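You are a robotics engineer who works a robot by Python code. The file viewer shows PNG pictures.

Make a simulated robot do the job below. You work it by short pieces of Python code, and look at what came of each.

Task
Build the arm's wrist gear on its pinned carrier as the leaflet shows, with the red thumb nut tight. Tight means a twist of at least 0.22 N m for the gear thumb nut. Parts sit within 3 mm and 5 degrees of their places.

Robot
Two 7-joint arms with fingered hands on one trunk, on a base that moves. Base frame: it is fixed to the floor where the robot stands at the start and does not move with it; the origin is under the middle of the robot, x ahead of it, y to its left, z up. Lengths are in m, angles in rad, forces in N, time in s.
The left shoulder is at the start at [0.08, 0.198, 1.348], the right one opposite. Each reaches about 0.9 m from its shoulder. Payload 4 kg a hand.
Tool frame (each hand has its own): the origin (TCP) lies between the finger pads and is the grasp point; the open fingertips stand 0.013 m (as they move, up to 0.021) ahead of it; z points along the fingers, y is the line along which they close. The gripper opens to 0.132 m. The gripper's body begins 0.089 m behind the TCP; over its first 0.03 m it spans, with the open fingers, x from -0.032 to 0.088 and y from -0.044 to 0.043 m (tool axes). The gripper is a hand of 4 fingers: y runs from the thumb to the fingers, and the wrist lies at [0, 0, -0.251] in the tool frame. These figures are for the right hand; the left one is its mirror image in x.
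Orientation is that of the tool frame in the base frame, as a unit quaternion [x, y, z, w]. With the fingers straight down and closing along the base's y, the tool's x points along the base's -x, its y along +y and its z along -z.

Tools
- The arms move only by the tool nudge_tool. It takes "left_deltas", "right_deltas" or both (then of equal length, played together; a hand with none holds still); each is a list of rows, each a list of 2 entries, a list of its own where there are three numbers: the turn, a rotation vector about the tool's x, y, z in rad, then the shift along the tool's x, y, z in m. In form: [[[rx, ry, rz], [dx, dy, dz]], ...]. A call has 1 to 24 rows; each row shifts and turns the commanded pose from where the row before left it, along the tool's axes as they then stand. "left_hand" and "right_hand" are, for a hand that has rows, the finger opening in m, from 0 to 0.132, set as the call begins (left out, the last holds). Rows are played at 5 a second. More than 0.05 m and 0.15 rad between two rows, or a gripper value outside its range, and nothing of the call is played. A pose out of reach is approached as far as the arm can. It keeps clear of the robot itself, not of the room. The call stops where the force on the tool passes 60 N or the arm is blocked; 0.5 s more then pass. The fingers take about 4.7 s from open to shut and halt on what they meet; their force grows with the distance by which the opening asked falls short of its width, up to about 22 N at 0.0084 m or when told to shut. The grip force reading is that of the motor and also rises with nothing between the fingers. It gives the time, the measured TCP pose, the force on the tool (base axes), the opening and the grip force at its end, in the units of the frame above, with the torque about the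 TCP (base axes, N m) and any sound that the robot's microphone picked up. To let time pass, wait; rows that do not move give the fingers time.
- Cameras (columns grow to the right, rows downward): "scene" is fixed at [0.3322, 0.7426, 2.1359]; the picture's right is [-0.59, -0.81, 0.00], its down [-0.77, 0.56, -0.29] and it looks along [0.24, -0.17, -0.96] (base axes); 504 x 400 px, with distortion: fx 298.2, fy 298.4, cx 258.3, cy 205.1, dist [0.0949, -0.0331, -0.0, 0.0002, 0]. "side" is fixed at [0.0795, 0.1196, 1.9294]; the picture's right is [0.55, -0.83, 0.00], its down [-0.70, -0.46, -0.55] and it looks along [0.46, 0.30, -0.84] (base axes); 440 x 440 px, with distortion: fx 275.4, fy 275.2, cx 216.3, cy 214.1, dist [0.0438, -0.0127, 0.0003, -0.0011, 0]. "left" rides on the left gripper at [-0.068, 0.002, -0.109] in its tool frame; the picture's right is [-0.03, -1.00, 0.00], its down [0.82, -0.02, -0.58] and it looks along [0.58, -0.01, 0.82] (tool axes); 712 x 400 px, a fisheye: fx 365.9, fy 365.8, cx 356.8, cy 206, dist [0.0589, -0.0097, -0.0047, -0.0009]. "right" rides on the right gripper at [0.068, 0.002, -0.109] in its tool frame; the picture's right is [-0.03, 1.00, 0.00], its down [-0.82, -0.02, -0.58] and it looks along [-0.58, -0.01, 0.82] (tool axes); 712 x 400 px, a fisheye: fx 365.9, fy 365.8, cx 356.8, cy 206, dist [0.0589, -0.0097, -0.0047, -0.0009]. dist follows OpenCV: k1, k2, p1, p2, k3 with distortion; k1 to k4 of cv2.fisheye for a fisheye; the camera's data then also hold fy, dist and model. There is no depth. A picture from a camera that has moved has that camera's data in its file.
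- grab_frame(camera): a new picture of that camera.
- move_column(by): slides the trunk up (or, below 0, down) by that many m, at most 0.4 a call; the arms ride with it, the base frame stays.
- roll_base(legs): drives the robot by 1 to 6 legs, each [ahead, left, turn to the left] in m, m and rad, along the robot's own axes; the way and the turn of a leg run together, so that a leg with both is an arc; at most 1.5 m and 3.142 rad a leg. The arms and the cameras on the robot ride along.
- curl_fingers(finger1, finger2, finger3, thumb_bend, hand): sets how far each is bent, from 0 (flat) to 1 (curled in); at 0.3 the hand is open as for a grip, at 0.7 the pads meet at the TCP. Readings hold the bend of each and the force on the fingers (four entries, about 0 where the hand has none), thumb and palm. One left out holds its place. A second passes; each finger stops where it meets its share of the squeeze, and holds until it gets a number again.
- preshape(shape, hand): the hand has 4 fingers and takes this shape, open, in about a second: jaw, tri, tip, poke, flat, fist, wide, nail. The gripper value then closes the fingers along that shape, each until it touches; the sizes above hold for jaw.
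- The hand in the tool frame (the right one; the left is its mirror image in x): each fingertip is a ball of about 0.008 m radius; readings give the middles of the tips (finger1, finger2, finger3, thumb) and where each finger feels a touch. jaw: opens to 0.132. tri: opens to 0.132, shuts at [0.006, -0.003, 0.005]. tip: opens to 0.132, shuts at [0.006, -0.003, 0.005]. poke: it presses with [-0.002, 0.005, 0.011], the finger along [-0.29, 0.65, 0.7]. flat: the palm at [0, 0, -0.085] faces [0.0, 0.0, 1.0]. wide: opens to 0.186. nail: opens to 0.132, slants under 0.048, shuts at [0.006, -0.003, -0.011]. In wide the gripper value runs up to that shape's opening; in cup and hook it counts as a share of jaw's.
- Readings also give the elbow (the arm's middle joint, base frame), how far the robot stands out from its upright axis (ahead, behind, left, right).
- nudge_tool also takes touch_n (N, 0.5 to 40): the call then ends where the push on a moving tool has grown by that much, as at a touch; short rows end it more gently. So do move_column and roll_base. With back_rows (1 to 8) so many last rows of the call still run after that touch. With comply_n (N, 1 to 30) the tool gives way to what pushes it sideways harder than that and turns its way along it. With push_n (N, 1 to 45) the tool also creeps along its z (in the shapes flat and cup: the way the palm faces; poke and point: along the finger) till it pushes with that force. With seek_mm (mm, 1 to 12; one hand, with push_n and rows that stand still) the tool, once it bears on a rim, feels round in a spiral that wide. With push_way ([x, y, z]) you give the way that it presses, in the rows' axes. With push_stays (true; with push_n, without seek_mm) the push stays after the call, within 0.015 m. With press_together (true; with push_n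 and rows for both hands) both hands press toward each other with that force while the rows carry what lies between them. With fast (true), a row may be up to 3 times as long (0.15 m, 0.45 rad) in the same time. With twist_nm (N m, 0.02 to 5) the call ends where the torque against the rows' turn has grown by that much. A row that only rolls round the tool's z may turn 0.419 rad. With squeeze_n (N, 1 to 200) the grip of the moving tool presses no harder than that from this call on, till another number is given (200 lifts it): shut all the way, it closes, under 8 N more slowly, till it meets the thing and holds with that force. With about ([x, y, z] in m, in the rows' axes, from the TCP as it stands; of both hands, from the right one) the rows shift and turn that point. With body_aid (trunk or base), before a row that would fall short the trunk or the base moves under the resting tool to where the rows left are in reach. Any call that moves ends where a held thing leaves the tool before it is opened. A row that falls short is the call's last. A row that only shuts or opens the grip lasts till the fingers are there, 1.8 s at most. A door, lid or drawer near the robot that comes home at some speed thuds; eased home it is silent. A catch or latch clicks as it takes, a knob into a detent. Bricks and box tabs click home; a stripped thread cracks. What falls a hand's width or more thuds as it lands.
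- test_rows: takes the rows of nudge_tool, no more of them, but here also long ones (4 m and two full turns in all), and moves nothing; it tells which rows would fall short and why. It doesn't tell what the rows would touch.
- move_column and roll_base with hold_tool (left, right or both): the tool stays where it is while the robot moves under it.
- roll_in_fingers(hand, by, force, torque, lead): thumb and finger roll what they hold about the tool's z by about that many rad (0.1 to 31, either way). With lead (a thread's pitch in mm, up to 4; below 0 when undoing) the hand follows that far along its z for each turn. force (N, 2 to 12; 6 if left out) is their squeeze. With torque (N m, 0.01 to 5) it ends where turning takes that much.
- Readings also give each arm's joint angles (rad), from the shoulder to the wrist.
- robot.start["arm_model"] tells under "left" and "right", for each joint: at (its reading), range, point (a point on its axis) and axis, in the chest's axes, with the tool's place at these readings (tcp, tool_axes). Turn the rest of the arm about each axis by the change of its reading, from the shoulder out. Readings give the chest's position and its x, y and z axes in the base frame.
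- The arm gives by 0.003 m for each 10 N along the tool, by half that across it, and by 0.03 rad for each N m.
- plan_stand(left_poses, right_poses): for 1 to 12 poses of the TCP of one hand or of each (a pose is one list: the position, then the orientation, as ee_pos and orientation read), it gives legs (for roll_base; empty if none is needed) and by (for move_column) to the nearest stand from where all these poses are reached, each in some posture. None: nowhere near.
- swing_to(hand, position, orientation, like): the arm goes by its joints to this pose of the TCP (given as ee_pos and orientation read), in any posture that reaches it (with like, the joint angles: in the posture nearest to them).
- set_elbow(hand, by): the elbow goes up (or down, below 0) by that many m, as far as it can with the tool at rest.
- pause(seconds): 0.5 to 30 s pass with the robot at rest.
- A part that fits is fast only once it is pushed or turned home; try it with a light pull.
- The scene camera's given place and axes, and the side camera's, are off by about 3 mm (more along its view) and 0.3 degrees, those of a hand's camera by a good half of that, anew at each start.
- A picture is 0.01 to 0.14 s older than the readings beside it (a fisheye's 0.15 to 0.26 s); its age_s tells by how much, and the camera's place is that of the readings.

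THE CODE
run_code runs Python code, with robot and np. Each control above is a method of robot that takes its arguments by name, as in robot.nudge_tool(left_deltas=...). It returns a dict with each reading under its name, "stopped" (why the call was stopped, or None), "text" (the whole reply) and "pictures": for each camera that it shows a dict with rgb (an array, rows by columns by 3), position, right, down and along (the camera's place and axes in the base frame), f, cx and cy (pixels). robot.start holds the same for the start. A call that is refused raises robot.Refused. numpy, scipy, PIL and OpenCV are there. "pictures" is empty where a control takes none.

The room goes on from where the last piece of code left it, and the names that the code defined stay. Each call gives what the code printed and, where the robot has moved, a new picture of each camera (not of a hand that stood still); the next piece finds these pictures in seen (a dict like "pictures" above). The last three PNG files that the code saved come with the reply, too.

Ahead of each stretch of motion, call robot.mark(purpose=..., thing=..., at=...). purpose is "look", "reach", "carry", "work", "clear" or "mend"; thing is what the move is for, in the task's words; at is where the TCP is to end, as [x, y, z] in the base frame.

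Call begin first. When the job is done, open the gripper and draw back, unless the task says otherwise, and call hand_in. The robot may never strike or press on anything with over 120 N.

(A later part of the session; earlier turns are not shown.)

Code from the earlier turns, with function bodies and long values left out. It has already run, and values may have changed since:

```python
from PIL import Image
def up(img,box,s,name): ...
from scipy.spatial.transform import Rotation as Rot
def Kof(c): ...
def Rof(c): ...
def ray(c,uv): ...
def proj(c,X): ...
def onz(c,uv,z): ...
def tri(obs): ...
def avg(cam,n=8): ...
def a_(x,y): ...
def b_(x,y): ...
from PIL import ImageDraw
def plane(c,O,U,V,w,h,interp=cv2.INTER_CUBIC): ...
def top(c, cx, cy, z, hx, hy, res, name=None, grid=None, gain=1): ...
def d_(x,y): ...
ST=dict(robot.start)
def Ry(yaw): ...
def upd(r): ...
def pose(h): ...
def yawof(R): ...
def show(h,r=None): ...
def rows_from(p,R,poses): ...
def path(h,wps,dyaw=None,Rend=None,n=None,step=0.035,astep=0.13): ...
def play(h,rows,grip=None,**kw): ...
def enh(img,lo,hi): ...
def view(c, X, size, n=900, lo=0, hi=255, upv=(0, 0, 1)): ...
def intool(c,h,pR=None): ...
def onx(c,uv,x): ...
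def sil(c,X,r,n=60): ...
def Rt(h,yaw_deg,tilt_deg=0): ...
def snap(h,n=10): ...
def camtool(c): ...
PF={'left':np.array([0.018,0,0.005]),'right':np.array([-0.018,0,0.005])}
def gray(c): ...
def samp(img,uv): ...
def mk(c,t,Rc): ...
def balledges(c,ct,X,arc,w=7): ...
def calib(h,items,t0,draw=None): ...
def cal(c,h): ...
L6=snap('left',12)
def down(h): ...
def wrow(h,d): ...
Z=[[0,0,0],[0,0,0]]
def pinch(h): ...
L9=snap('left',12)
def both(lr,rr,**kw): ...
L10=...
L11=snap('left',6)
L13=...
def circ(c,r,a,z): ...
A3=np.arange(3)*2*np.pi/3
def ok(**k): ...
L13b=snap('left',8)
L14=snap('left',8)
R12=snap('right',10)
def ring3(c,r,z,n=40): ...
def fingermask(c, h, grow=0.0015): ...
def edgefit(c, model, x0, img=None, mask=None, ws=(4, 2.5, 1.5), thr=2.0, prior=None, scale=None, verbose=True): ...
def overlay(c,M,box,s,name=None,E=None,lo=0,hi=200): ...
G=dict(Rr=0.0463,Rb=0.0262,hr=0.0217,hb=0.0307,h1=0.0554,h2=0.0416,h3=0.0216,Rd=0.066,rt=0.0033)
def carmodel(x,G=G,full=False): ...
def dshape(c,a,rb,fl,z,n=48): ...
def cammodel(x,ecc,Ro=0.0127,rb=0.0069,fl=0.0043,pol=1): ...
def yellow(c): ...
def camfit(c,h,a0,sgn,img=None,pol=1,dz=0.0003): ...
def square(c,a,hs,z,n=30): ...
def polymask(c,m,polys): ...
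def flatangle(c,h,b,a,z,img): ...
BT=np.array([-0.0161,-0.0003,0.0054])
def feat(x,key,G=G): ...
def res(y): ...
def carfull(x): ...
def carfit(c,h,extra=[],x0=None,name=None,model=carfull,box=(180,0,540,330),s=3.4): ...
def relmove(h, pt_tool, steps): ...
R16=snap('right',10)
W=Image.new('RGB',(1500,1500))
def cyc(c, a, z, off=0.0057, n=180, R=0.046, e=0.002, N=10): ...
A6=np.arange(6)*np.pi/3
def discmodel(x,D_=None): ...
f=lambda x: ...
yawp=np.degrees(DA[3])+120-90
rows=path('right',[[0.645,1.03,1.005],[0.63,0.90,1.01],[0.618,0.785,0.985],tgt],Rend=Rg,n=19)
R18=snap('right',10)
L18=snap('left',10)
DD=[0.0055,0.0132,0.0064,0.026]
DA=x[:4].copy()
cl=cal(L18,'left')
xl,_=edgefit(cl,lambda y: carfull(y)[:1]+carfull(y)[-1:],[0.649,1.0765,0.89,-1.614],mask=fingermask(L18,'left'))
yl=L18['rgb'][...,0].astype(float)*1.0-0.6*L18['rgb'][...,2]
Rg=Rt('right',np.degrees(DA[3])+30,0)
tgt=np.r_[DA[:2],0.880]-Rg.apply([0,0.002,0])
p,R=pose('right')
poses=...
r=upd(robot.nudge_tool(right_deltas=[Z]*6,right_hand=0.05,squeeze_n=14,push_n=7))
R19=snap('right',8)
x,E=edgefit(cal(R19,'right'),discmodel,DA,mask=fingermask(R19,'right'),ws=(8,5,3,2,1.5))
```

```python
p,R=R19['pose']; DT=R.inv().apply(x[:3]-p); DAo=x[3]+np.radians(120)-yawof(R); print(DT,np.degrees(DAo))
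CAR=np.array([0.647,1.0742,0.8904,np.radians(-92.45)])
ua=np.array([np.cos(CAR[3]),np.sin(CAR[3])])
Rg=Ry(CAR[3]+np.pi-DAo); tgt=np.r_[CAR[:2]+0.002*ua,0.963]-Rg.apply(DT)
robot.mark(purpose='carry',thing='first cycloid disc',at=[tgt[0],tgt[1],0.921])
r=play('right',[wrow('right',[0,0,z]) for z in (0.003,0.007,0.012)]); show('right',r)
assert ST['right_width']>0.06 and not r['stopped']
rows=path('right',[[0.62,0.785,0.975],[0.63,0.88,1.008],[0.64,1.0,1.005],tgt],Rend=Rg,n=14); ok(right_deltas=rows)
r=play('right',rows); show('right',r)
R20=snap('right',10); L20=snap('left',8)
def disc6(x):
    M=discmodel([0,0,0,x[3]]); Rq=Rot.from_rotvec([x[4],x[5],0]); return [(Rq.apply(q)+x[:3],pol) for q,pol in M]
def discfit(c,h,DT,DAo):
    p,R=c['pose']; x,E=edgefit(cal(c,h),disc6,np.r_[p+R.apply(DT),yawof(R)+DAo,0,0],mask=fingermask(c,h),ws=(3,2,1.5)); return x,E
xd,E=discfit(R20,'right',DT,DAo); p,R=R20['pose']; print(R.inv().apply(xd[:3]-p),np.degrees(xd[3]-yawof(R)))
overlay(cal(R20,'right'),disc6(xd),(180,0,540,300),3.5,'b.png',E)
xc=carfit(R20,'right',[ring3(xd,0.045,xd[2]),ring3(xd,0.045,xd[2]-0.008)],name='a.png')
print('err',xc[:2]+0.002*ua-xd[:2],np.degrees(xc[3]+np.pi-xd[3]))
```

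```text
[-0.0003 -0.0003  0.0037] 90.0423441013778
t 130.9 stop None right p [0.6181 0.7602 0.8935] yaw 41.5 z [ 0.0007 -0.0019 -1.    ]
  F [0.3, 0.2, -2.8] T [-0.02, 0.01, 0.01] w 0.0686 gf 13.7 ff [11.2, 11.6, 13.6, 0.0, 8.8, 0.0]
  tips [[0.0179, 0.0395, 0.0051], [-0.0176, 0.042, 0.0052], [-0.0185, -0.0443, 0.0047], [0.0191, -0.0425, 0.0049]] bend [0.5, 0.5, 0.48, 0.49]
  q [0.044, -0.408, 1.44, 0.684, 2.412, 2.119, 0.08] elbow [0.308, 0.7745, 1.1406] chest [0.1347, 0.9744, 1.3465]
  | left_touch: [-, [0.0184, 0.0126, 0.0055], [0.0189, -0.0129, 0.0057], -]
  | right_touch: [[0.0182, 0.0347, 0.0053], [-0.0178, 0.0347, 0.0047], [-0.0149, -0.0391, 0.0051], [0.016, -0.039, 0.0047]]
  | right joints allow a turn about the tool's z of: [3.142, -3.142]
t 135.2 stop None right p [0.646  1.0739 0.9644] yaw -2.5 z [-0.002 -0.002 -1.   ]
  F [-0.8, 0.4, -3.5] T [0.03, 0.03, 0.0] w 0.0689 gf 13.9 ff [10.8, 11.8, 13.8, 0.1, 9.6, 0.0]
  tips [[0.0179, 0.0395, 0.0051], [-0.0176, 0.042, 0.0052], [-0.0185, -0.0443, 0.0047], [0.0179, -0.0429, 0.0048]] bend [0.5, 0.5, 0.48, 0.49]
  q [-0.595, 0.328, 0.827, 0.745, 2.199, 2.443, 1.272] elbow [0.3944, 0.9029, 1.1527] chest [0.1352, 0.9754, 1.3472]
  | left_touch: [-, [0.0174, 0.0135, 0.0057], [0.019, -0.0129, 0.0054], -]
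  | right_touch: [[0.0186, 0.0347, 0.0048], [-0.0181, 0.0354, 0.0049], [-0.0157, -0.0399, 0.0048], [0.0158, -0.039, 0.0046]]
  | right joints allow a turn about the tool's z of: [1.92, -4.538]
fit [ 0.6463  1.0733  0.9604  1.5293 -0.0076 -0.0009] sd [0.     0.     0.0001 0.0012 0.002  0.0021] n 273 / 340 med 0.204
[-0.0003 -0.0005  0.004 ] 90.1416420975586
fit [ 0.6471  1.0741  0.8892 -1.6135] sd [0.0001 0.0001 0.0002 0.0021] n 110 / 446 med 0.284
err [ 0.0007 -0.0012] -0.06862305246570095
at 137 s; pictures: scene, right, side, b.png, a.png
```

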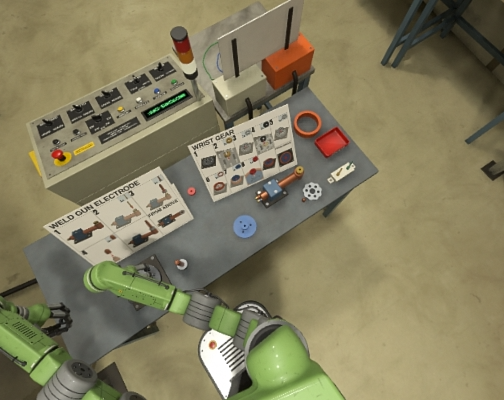

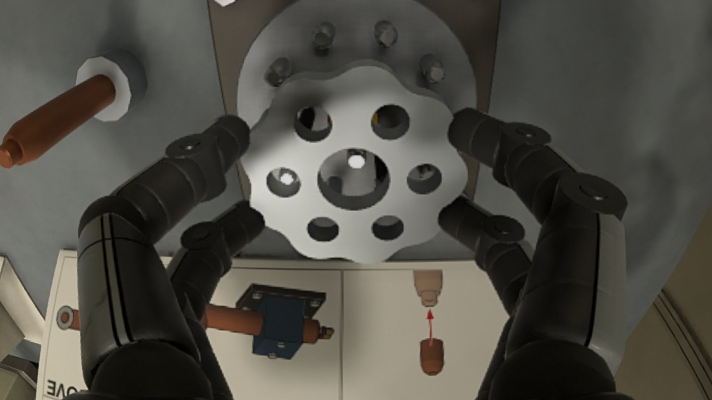

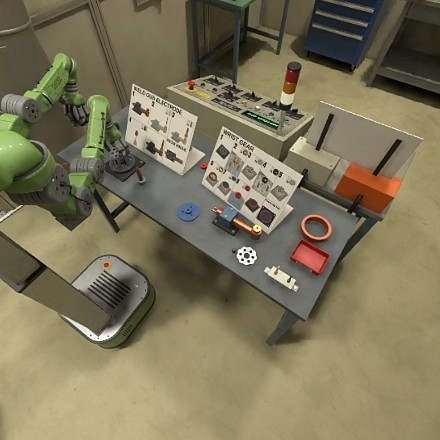

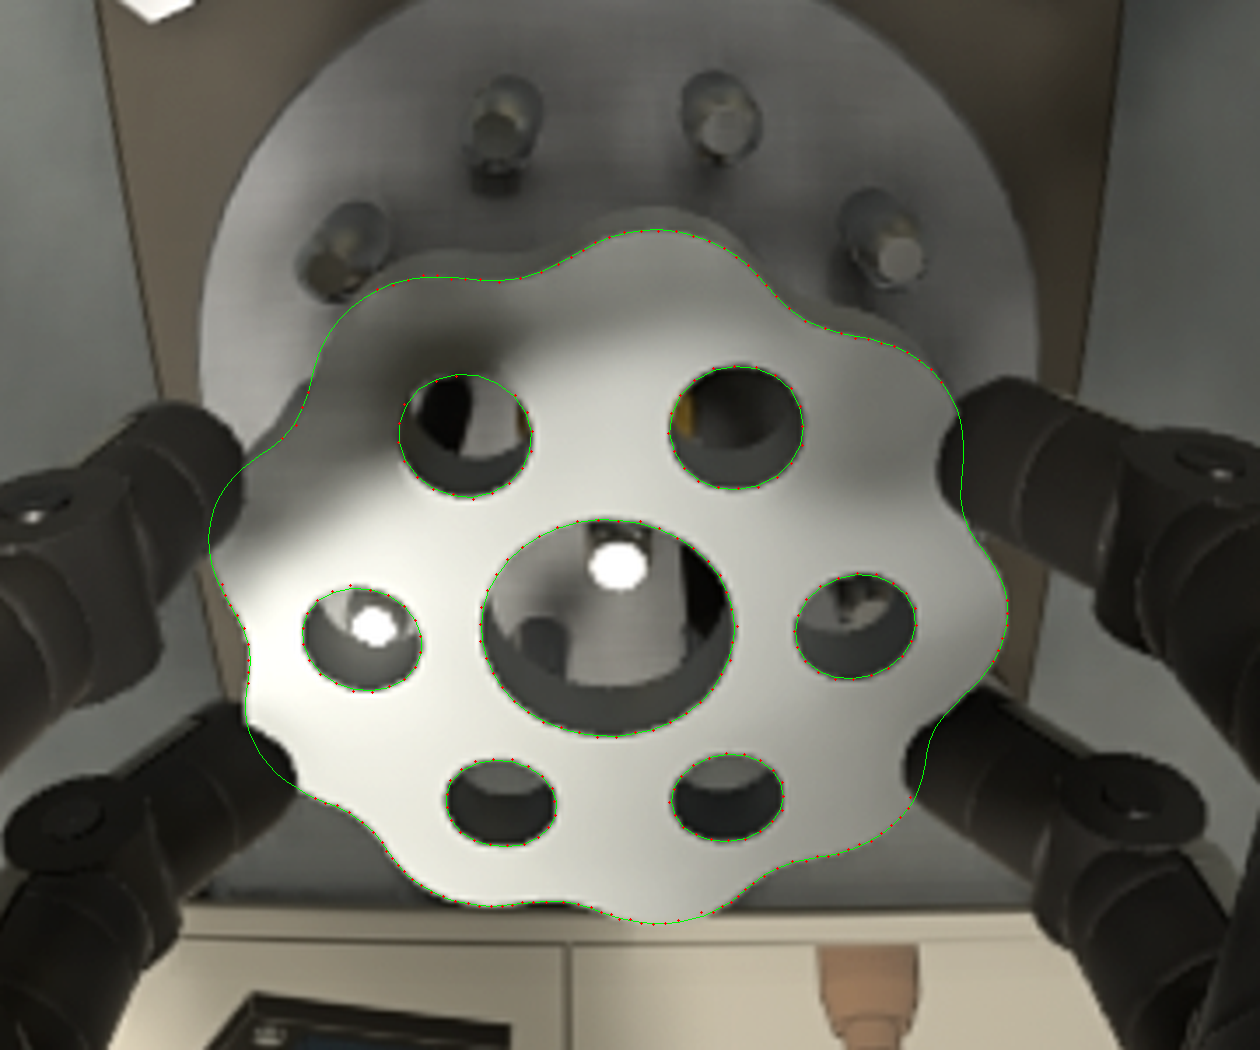

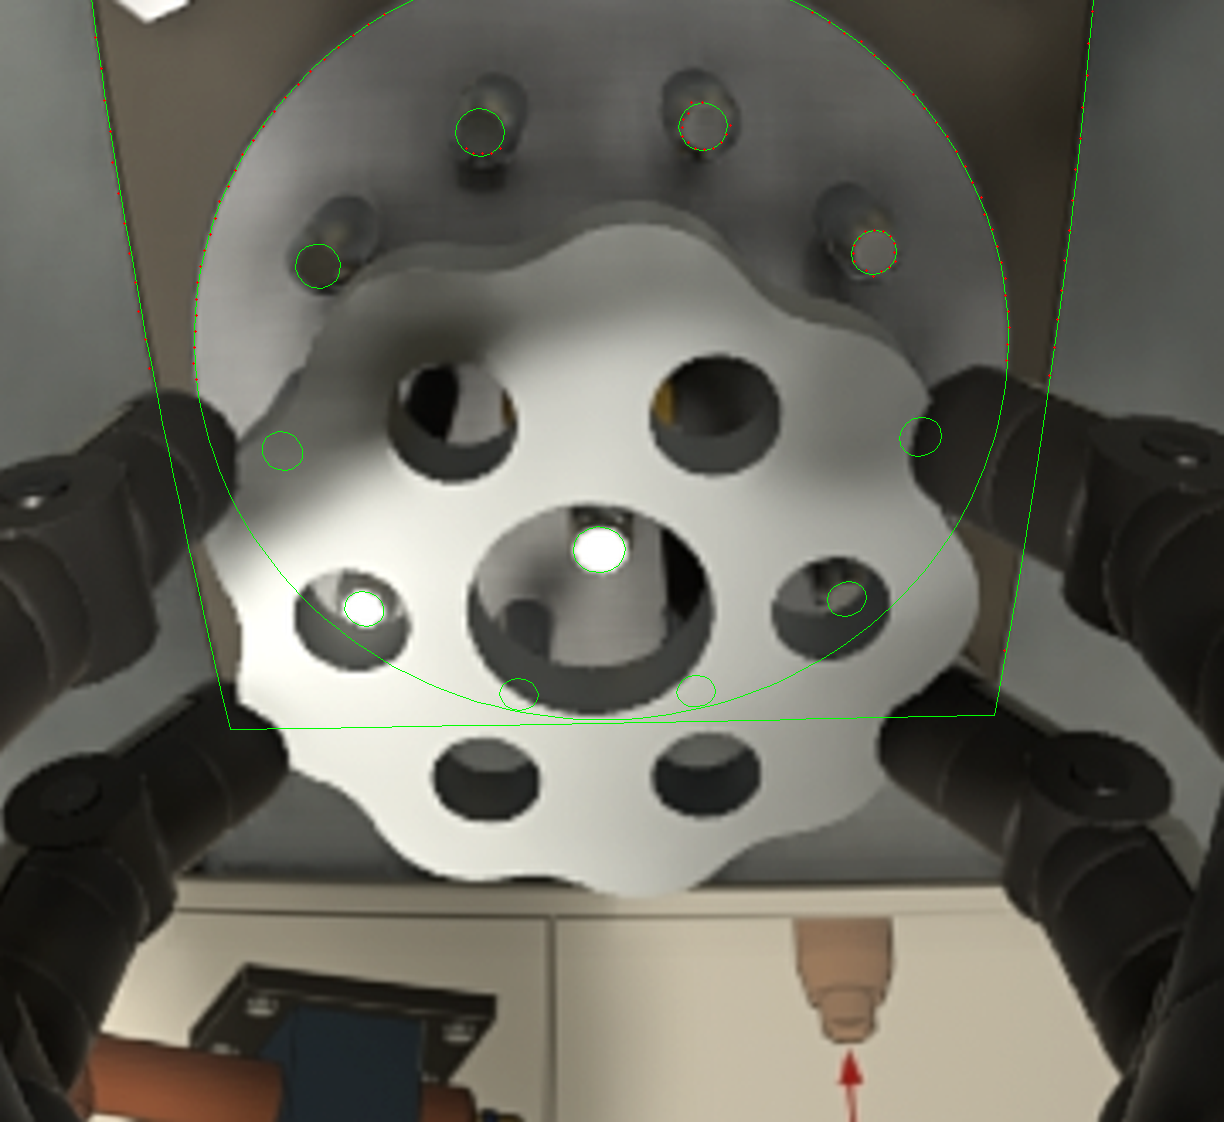

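```python
p,R=R20['pose']; DT=R.inv().apply(xd[:3]-p); DAo=xd[3]-yawof(R)
d=np.r_[xc[:2]+0.002*ua-xd[:2],xc[2]+0.0415-xd[2]]
r=play('right',relmove('right',DT,[(d*[min(1,2*u),min(1,2*u),u],0) for u in (0.12,0.38,0.66,0.88,1)])); show('right',r)
def measure_disc(h,sgn,name='a.png'):
    global xd,xc
    c=snap(h,10); xd,E=discfit(c,h,DT,DAo); p,R=c['pose']; print('in tool',R.inv().apply(xd[:3]-p),np.degrees(xd[3]-yawof(R)))
    xc=carfit(c,h,[ring3(xd,0.0435,xd[2]),ring3(xd,0.0435,xd[2]-0.008)])
    overlay(cal(c,h),carfull(xc)+disc6(xd)+[(ring3(q,0.002,q[2]),0) for q in circ(xc,G['Rb'],xc[3]+A3,xc[2]+G['hb'])],(180,0,540,300),3.5,name)
    e=xc[:2]+sgn*0.002*ua-xd[:2]; ea=(np.degrees(xc[3]+(np.pi if sgn>0 else 0)-xd[3])+60)%120-60
    print('err',e,ea,'top over face',xd[2]-xc[2]); return c,e,ea
R21,e,ea=measure_disc('right',1)
```

```text
t 139.9 stop None right p [0.6465 1.0699 0.9338] yaw -2.3 z [-0.0021 -0.004  -1.    ]
  F [0.2, 0.0, -3.0] T [-0.02, 0.0, 0.0] w 0.0689 gf 14.2 ff [10.9, 11.9, 13.8, 0.0, 9.7, 0.0]
  tips [[0.0179, 0.0395, 0.0051], [-0.0176, 0.042, 0.0052], [-0.0185, -0.0443, 0.0047], [0.0179, -0.0429, 0.0048]] bend [0.5, 0.5, 0.48, 0.49]
  q [-0.592, 0.332, 0.733, 0.784, 2.271, 2.344, 1.339] elbow [0.3923, 0.901, 1.1358] chest [0.1353, 0.9754, 1.3472]
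  | left_touch: [-, [0.0181, 0.0129, 0.0059], [0.0185, -0.0131, 0.0063], -]
  | right_touch: [[0.0182, 0.0344, 0.0055], [-0.0172, 0.035, 0.0055], [-0.0167, -0.0409, 0.0045], [0.0156, -0.0387, 0.0051]]
  | right joints allow a turn about the tool's z of: [1.745, -4.538]
fit [ 0.6468  1.0693  0.9298  1.5325 -0.0098 -0.0015] sd [0.     0.     0.0001 0.0011 0.0018 0.002 ] n 278 / 340 med 0.201
in tool [-0.0003 -0.0005  0.004 ] 90.09436854764448
fit [ 0.647   1.0723  0.8895 -1.6067] sd [0.0001 0.0001 0.0001 0.002 ] n 88 / 446 med 0.355
err [0.0001 0.0009] 0.138929257978603 top over face 0.04028212864845304
at 141 s; pictures: scene, right, side, a.png
```

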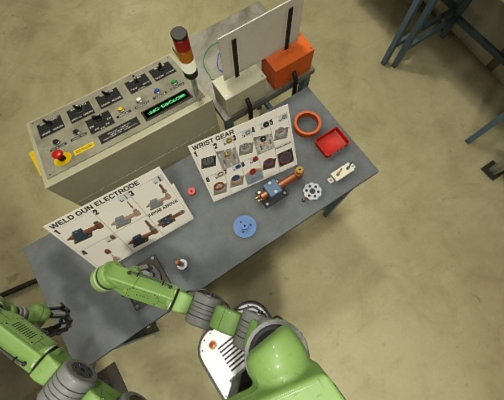

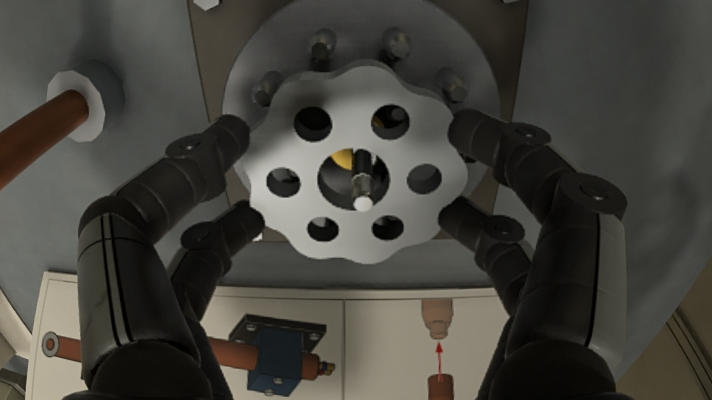

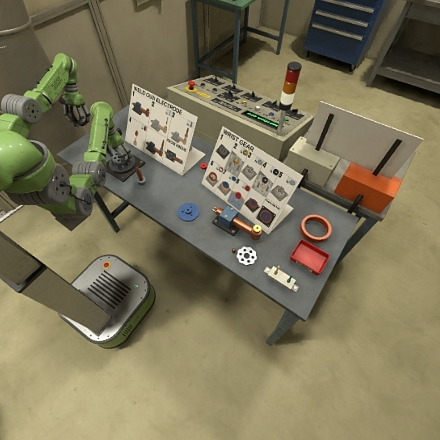

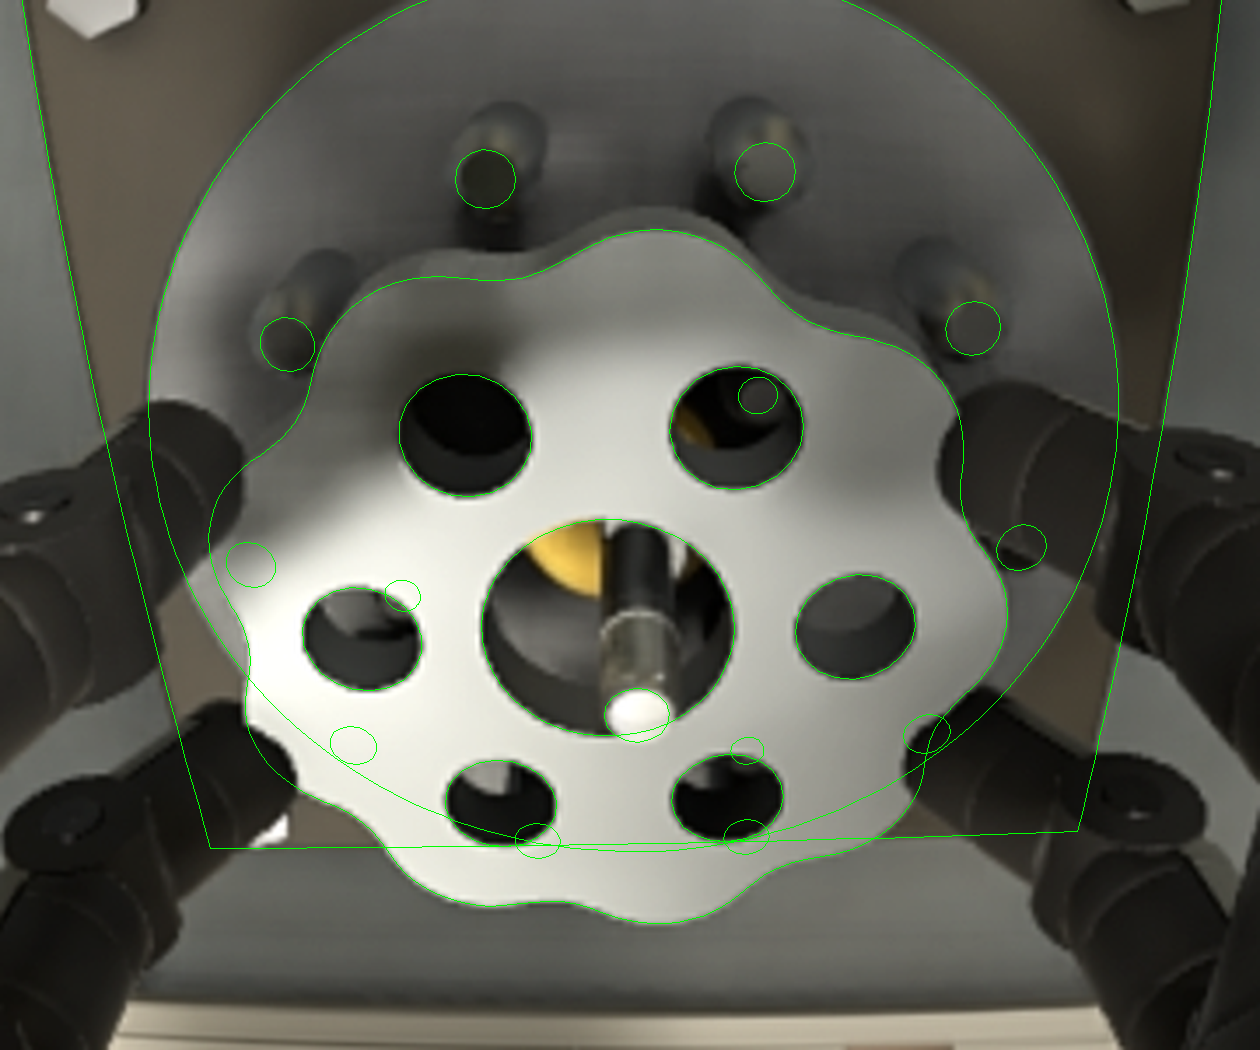

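```python
r=play('right',relmove('right',DT,[([e[0],e[1],-z],0) for z in (0.0005,0.002,0.0035,0.0055,0.0075,0.009)]),touch_n=3); show('right',r)
R22,e,ea=measure_disc('right',1)
```

```text
t 144.0 stop None right p [0.6491 1.0729 0.9263] yaw -2.5 z [-0.002  0.    -1.   ]
  F [0.8, 0.8, -2.9] T [0.0, 0.01, -0.02] w 0.0689 gf 13.6 ff [10.9, 11.7, 13.9, 0.1, 9.6, 0.1]
  tips [[0.0179, 0.0395, 0.0051], [-0.0176, 0.042, 0.0052], [-0.0185, -0.0443, 0.0047], [0.0179, -0.0429, 0.0048]] bend [0.5, 0.5, 0.48, 0.49]
  q [-0.593, 0.344, 0.702, 0.785, 2.29, 2.314, 1.361] elbow [0.3904, 0.9024, 1.1357] chest [0.1353, 0.9755, 1.3472]
  | left_touch: [-, [0.0187, 0.0139, 0.006], [0.0192, -0.013, 0.0055], -]
  | right_touch: [[0.0179, 0.0357, 0.0049], [-0.0182, 0.0351, 0.0056], [-0.0164, -0.0395, 0.0056], [0.0169, -0.0394, 0.0044]]
  | right joints allow a turn about the tool's z of: [1.745, -4.538]
fit [ 0.6494  1.0723  0.9223  1.5287 -0.0055 -0.0011] sd [0.     0.     0.0001 0.0011 0.0019 0.002 ] n 284 / 340 med 0.201
in tool [-0.0003 -0.0005  0.004 ] 90.10645522151526
fit [ 0.6486  1.0736  0.8896 -1.6144] sd [0.0001 0.0001 0.0001 0.0017] n 91 / 446 med 0.282
err [-0.0009 -0.0007] -0.08596804669108593 top over face 0.03270483045399486
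at 145 s; pictures: scene, right, side, a.png
```

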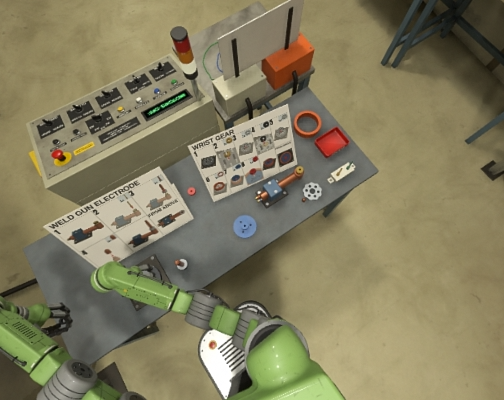

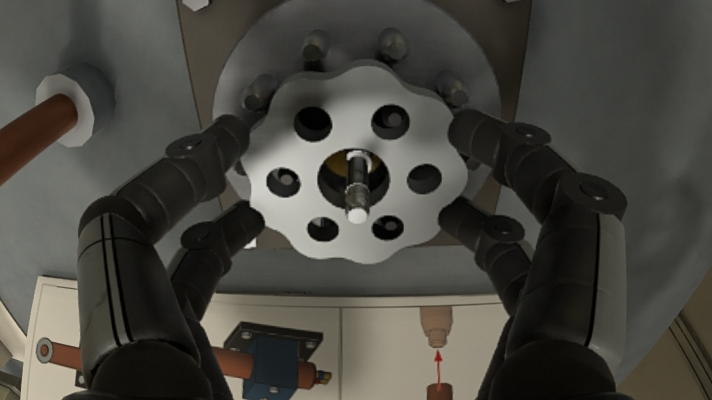

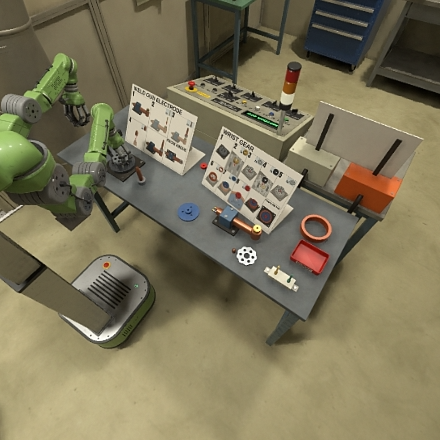

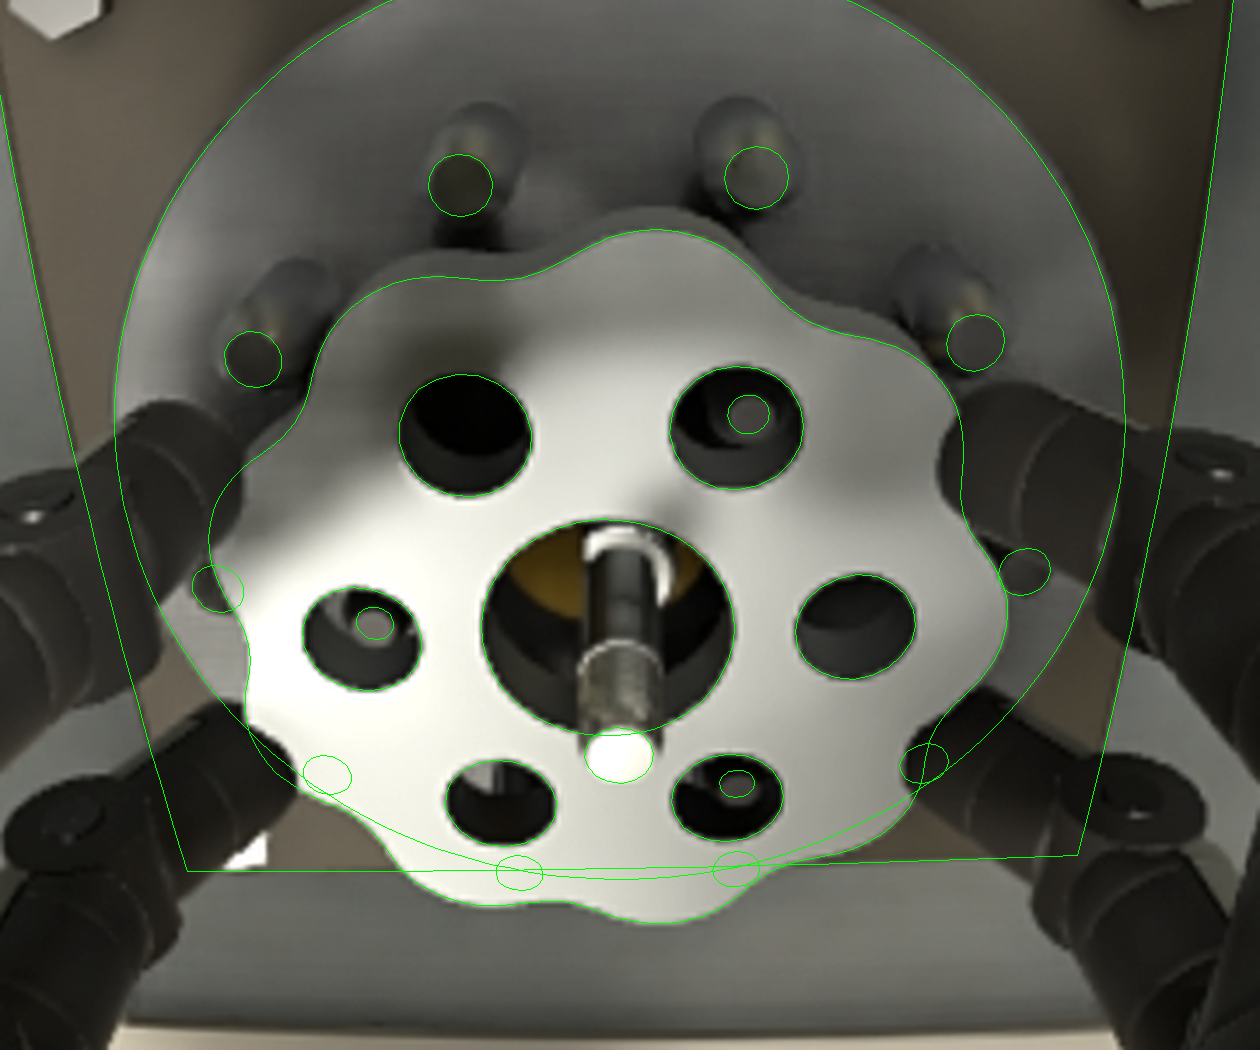

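```python
r=play('right',relmove('right',DT,[([e[0]*.5,e[1]*.6,-z],0) for z in (0.001,0.002,0.003,0.004,0.005,0.006,0.007)]),touch_n=3); show('right',r)
R23,e,ea=measure_disc('right',1)
L23=snap('left',8); view(cal(L23,'left'),[0.648,1.075,0.91],0.13,1000,0,180)[0].save('b.png')
```

```text
t 148.5 stop stopped in row 6 (right hand): the force on the tool changed by as much as was asked; the commanded pose now lies on the row's line, as far along as the tool got right p [0.6474 1.0726 0.9232] yaw -2.5 z [-0.002  0.002 -1.   ]
  F [0.2, 0.7, -1.1] T [0.03, 0.03, -0.03] w 0.069 gf 13.7 ff [12.4, 12.1, 13.9, 0.0, 9.2, 0.0]
  tips [[0.0179, 0.0395, 0.0051], [-0.0176, 0.042, 0.0052], [-0.0185, -0.0443, 0.0047], [0.0181, -0.0442, 0.0055]] bend [0.5, 0.5, 0.48, 0.49]
  q [-0.592, 0.34, 0.696, 0.792, 2.299, 2.307, 1.367] elbow [0.3908, 0.9013, 1.1344] chest [0.1352, 0.9756, 1.3472]
  | left_touch: [-, [0.0179, 0.0128, 0.0058], [0.0189, -0.0125, 0.0064], -]
  | right_touch: [[0.0191, 0.0354, 0.0063], [-0.0189, 0.0354, 0.0054], [-0.0159, -0.0401, 0.0048], [0.0159, -0.04, 0.0056]]
  | right joints allow a turn about the tool's z of: [1.745, -4.538]
  | stopped in row 6 (right hand): the force on the tool changed by as much as was asked; the commanded pose now lies on the row's line, as far along as the tool got
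fit [ 0.6477  1.072   0.9192  1.5292 -0.0033 -0.0005] sd [0.     0.     0.0001 0.0011 0.0019 0.002 ] n 281 / 340 med 0.2
in tool [-0.0003 -0.0006  0.004 ] 90.13789882815499
fit [ 0.6474  1.0736  0.8893 -1.6105] sd [0.     0.     0.0001 0.0016] n 92 / 446 med 0.229
err [-0.0004 -0.0004] 0.10683185957970665 top over face 0.029945324556904906
at 152 s; pictures: scene, side, a.png, b.png
```

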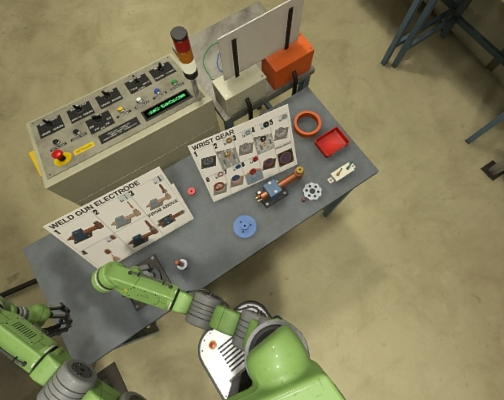

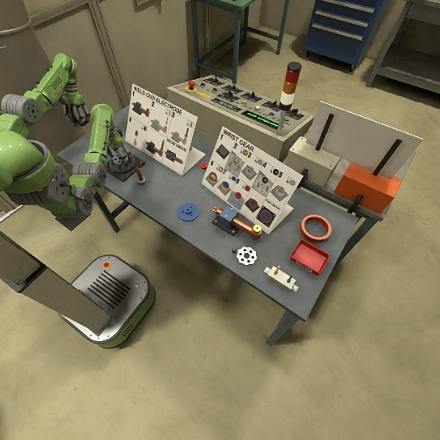

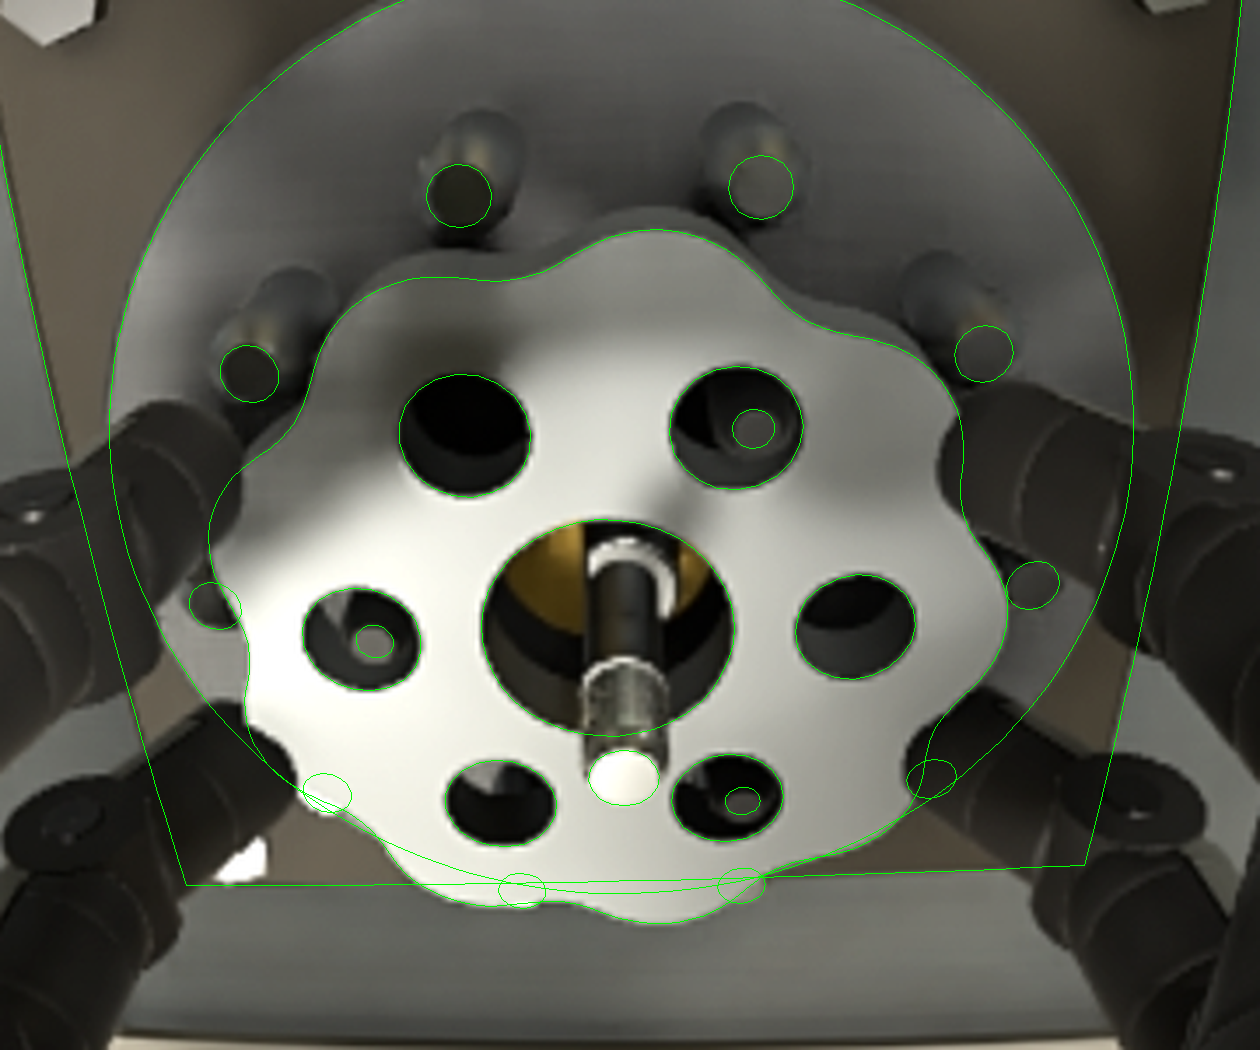

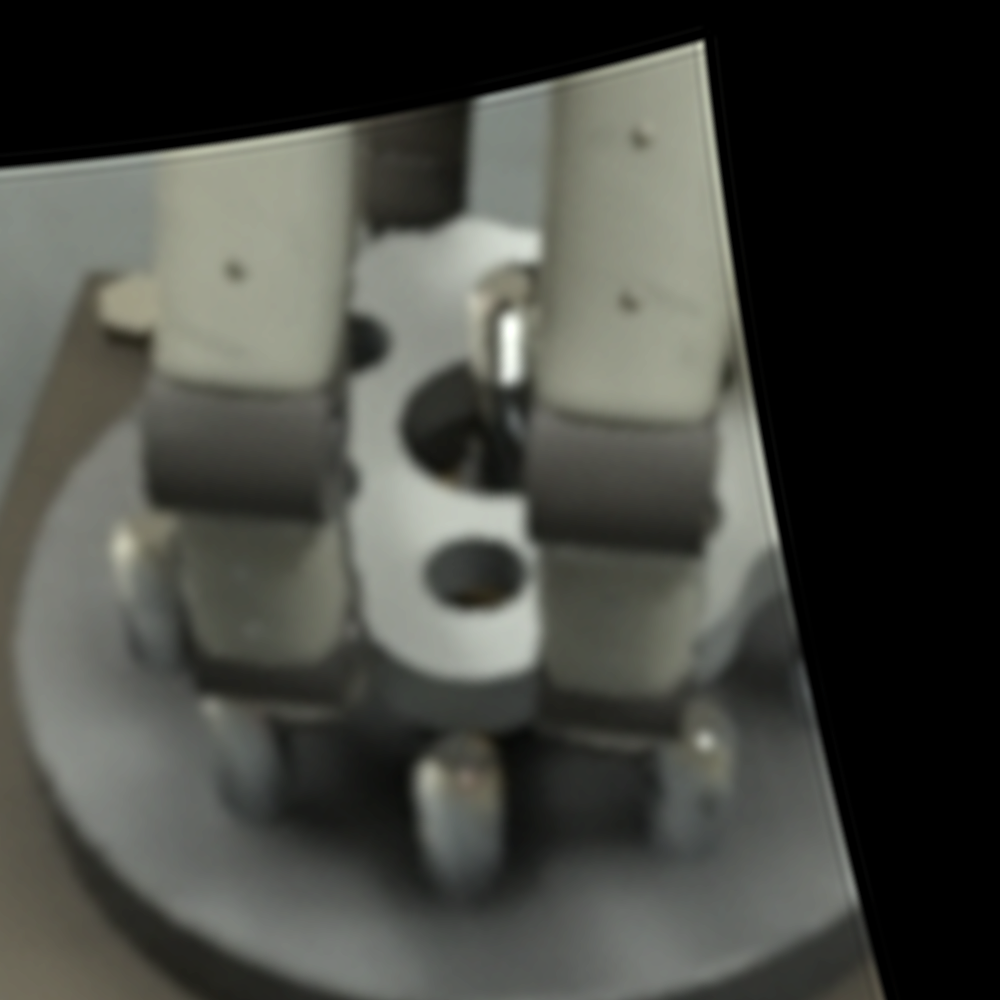

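```python
robot.mark(purpose='clear',thing='first cycloid disc',at=(pose('right')[0]+[0,0,0.012]).tolist())
r=upd(robot.nudge_tool(right_deltas=[Z,Z,Z,wrow('right',[0,0,0.004]),wrow('right',[0,0,0.008])],right_hand=0.082)); show('right',r)
def settled(h,sgn,zs,name='a.png'):
    global xc
    c=snap(h,10); cc=cal(c,h); xc=carfit(c,h,[ring3(CAR,0.042,CAR[2]+zs[0])]); best=None; m=fingermask(c,h)
    for z in zs:
        x,E=edgefit(cc,disc6,np.r_[xc[:2]+sgn*0.002*ua,xc[2]+z,xc[3]+(np.pi if sgn>0 else 0),0,0],mask=m,ws=(3,2,1.5),verbose=False)
        if best is None or len(E)>len(best[1]): best=(x,E)
    x,E=best; print('disc rel',x[:3]-xc[:3],np.degrees(x[3]-xc[3]),np.degrees(x[4:]),len(E))
    overlay(cc,disc6(x)[:1],(180,0,540,300),3.5,name,E); return c
R24=settled('right',1,[0.009,0.013,0.018,0.024,0.029])
L24=snap('left',8); view(cal(L24,'left'),[0.648,1.075,0.91],0.13,1000,0,180)[0].save('b.png')
```

```text
t 154.0 stop None right p [0.6471 1.0717 0.9352] yaw -2.4 z [-0.002 -0.002 -1.   ]
  F [-0.4, -0.6, 0.2] T [0.01, 0.01, 0.0] w 0.0806 gf 0.0 ff [0.1, 0.0, 0.0, 0.0, 0.1, 0.0]
  tips [[0.0186, 0.0475, 0.0053], [-0.0183, 0.0501, 0.0045], [-0.0179, -0.049, 0.0041], [0.0185, -0.0489, 0.0053]] bend [0.45, 0.45, 0.45, 0.46]
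  q [-0.593, 0.337, 0.728, 0.785, 2.269, 2.346, 1.339] elbow [0.3942, 0.9, 1.1371] chest [0.1347, 0.9753, 1.3472]
  | left_touch: [-, [0.0172, 0.0125, 0.0065], [0.0193, -0.0138, 0.0061], -]
  | right joints allow a turn about the tool's z of: [1.745, -4.538]
fit [ 0.6473  1.073   0.8903 -1.6116] sd [0.     0.     0.0001 0.0009] n 225 / 446 med 0.286
disc rel [-0.001  -0.0018  0.0103] 180.23420975460178 [-0.2674 -0.0343] 305
at 157 s; pictures: scene, right, side, a.png, b.png
```

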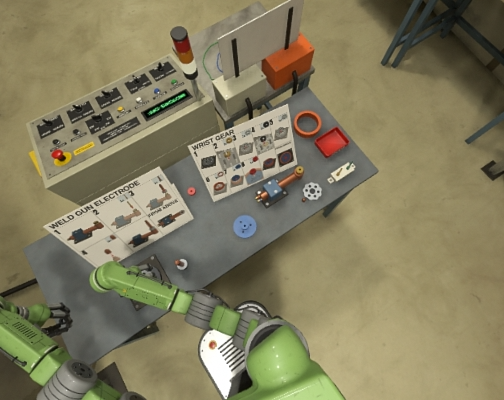

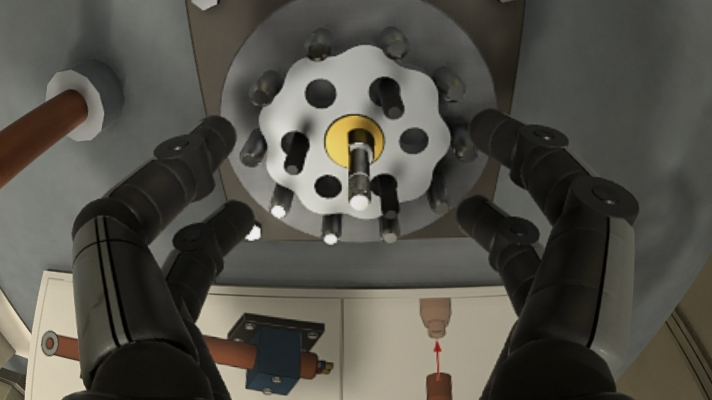

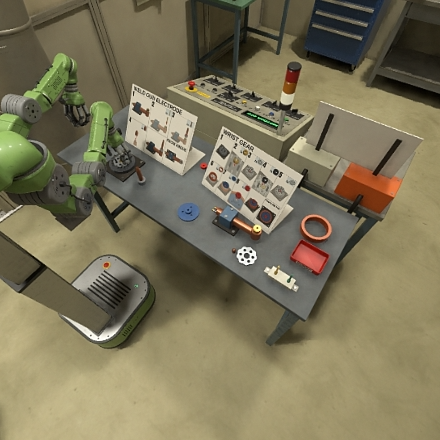

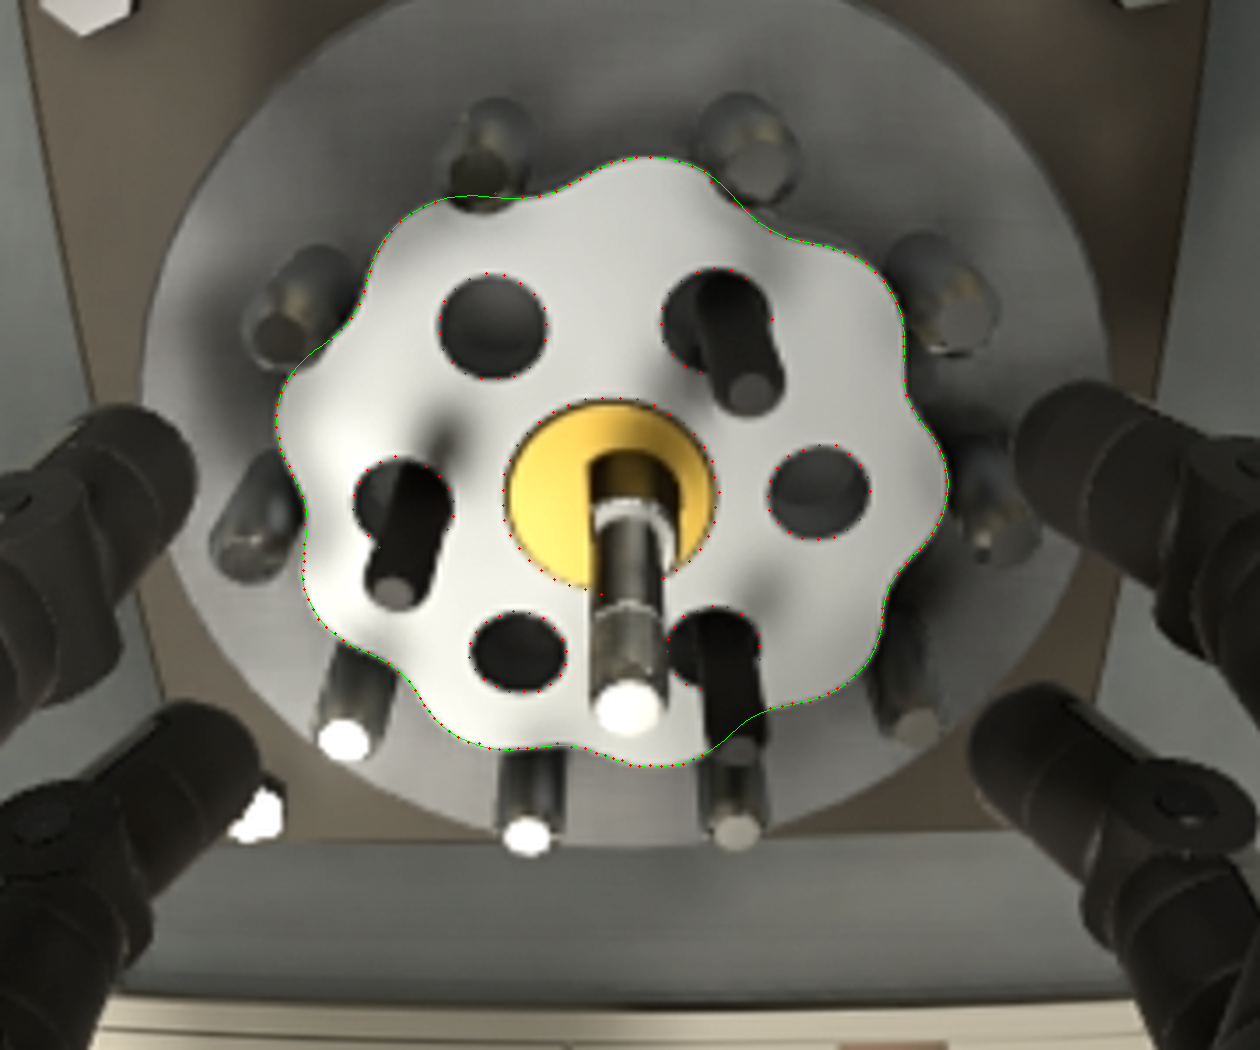

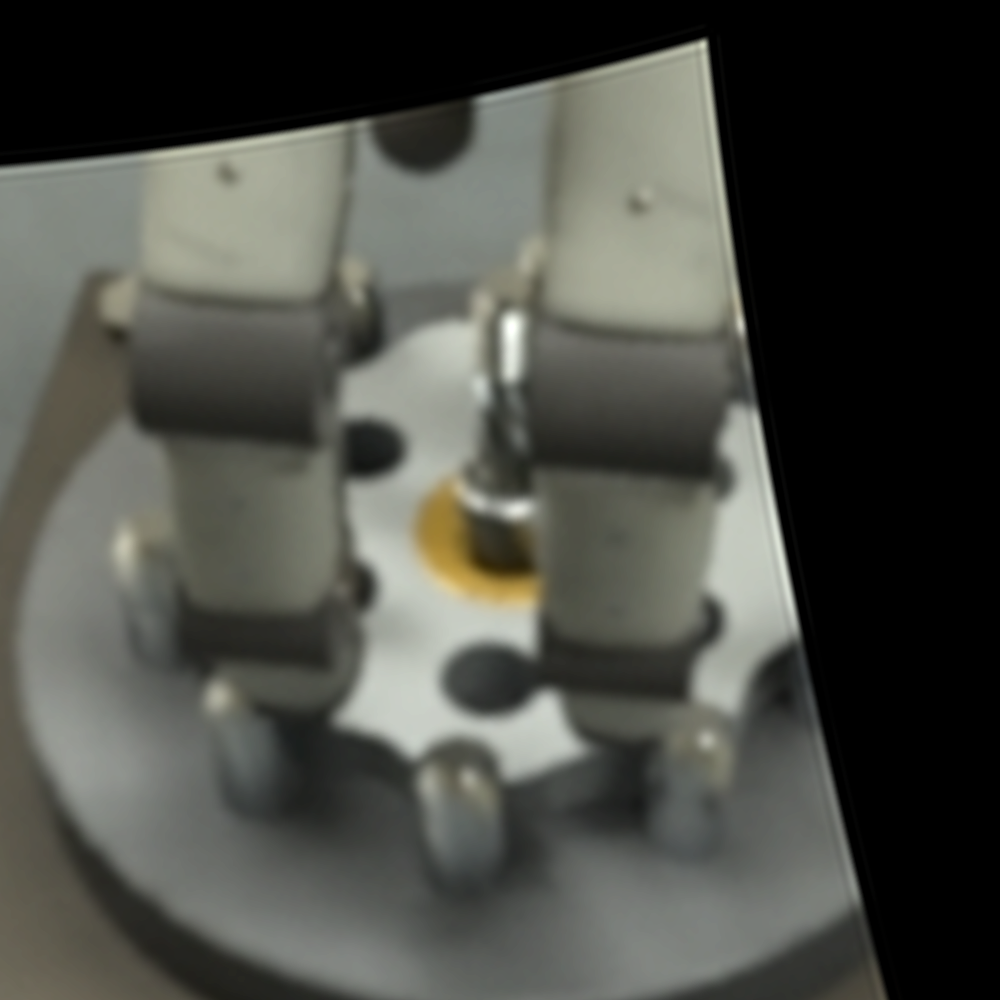

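```python
W=Image.new('RGB',(1500,1000))
for i,c in enumerate([L6,L9,L10,L13,L14,L24]):
    p,R=c['pose']; cc=cal(c,'left'); pc=p+R.apply(PF['left']); ya=yawof(R)
    U=np.array([np.cos(ya),np.sin(ya),0]);V=np.array([-U[1],U[0],0]);res_=0.00007
    im=plane(cc,pc+U*250*res_+V*250*res_,-V*res_,-U*res_,500,500); lo,hi=np.percentile(im[120:380,120:380],[1,97])
    im=Image.fromarray(enh(im,lo,min(hi,130)+10)); d=ImageDraw.Draw(im)
    a=ya+np.radians(59); b=pc+0.0019*np.array([np.cos(a),np.sin(a),0])+U*(0.0016 if i==0 else 0.0002)
    for q,_ in cammodel([b[0],b[1],pc[2],a],-0.0019,0.0128,0.007,0.0045):
        for X in q: u=250-(X-pc)@V/res_;v=250-(X-pc)@U/res_; d.ellipse([u-1,v-1,u+1,v+1],fill=(0,255,0))
    W.paste(im,((i%3)*500,(i//3)*500))
W.save('a.png')
```

```text
at 157 s; pictures: a.png
```

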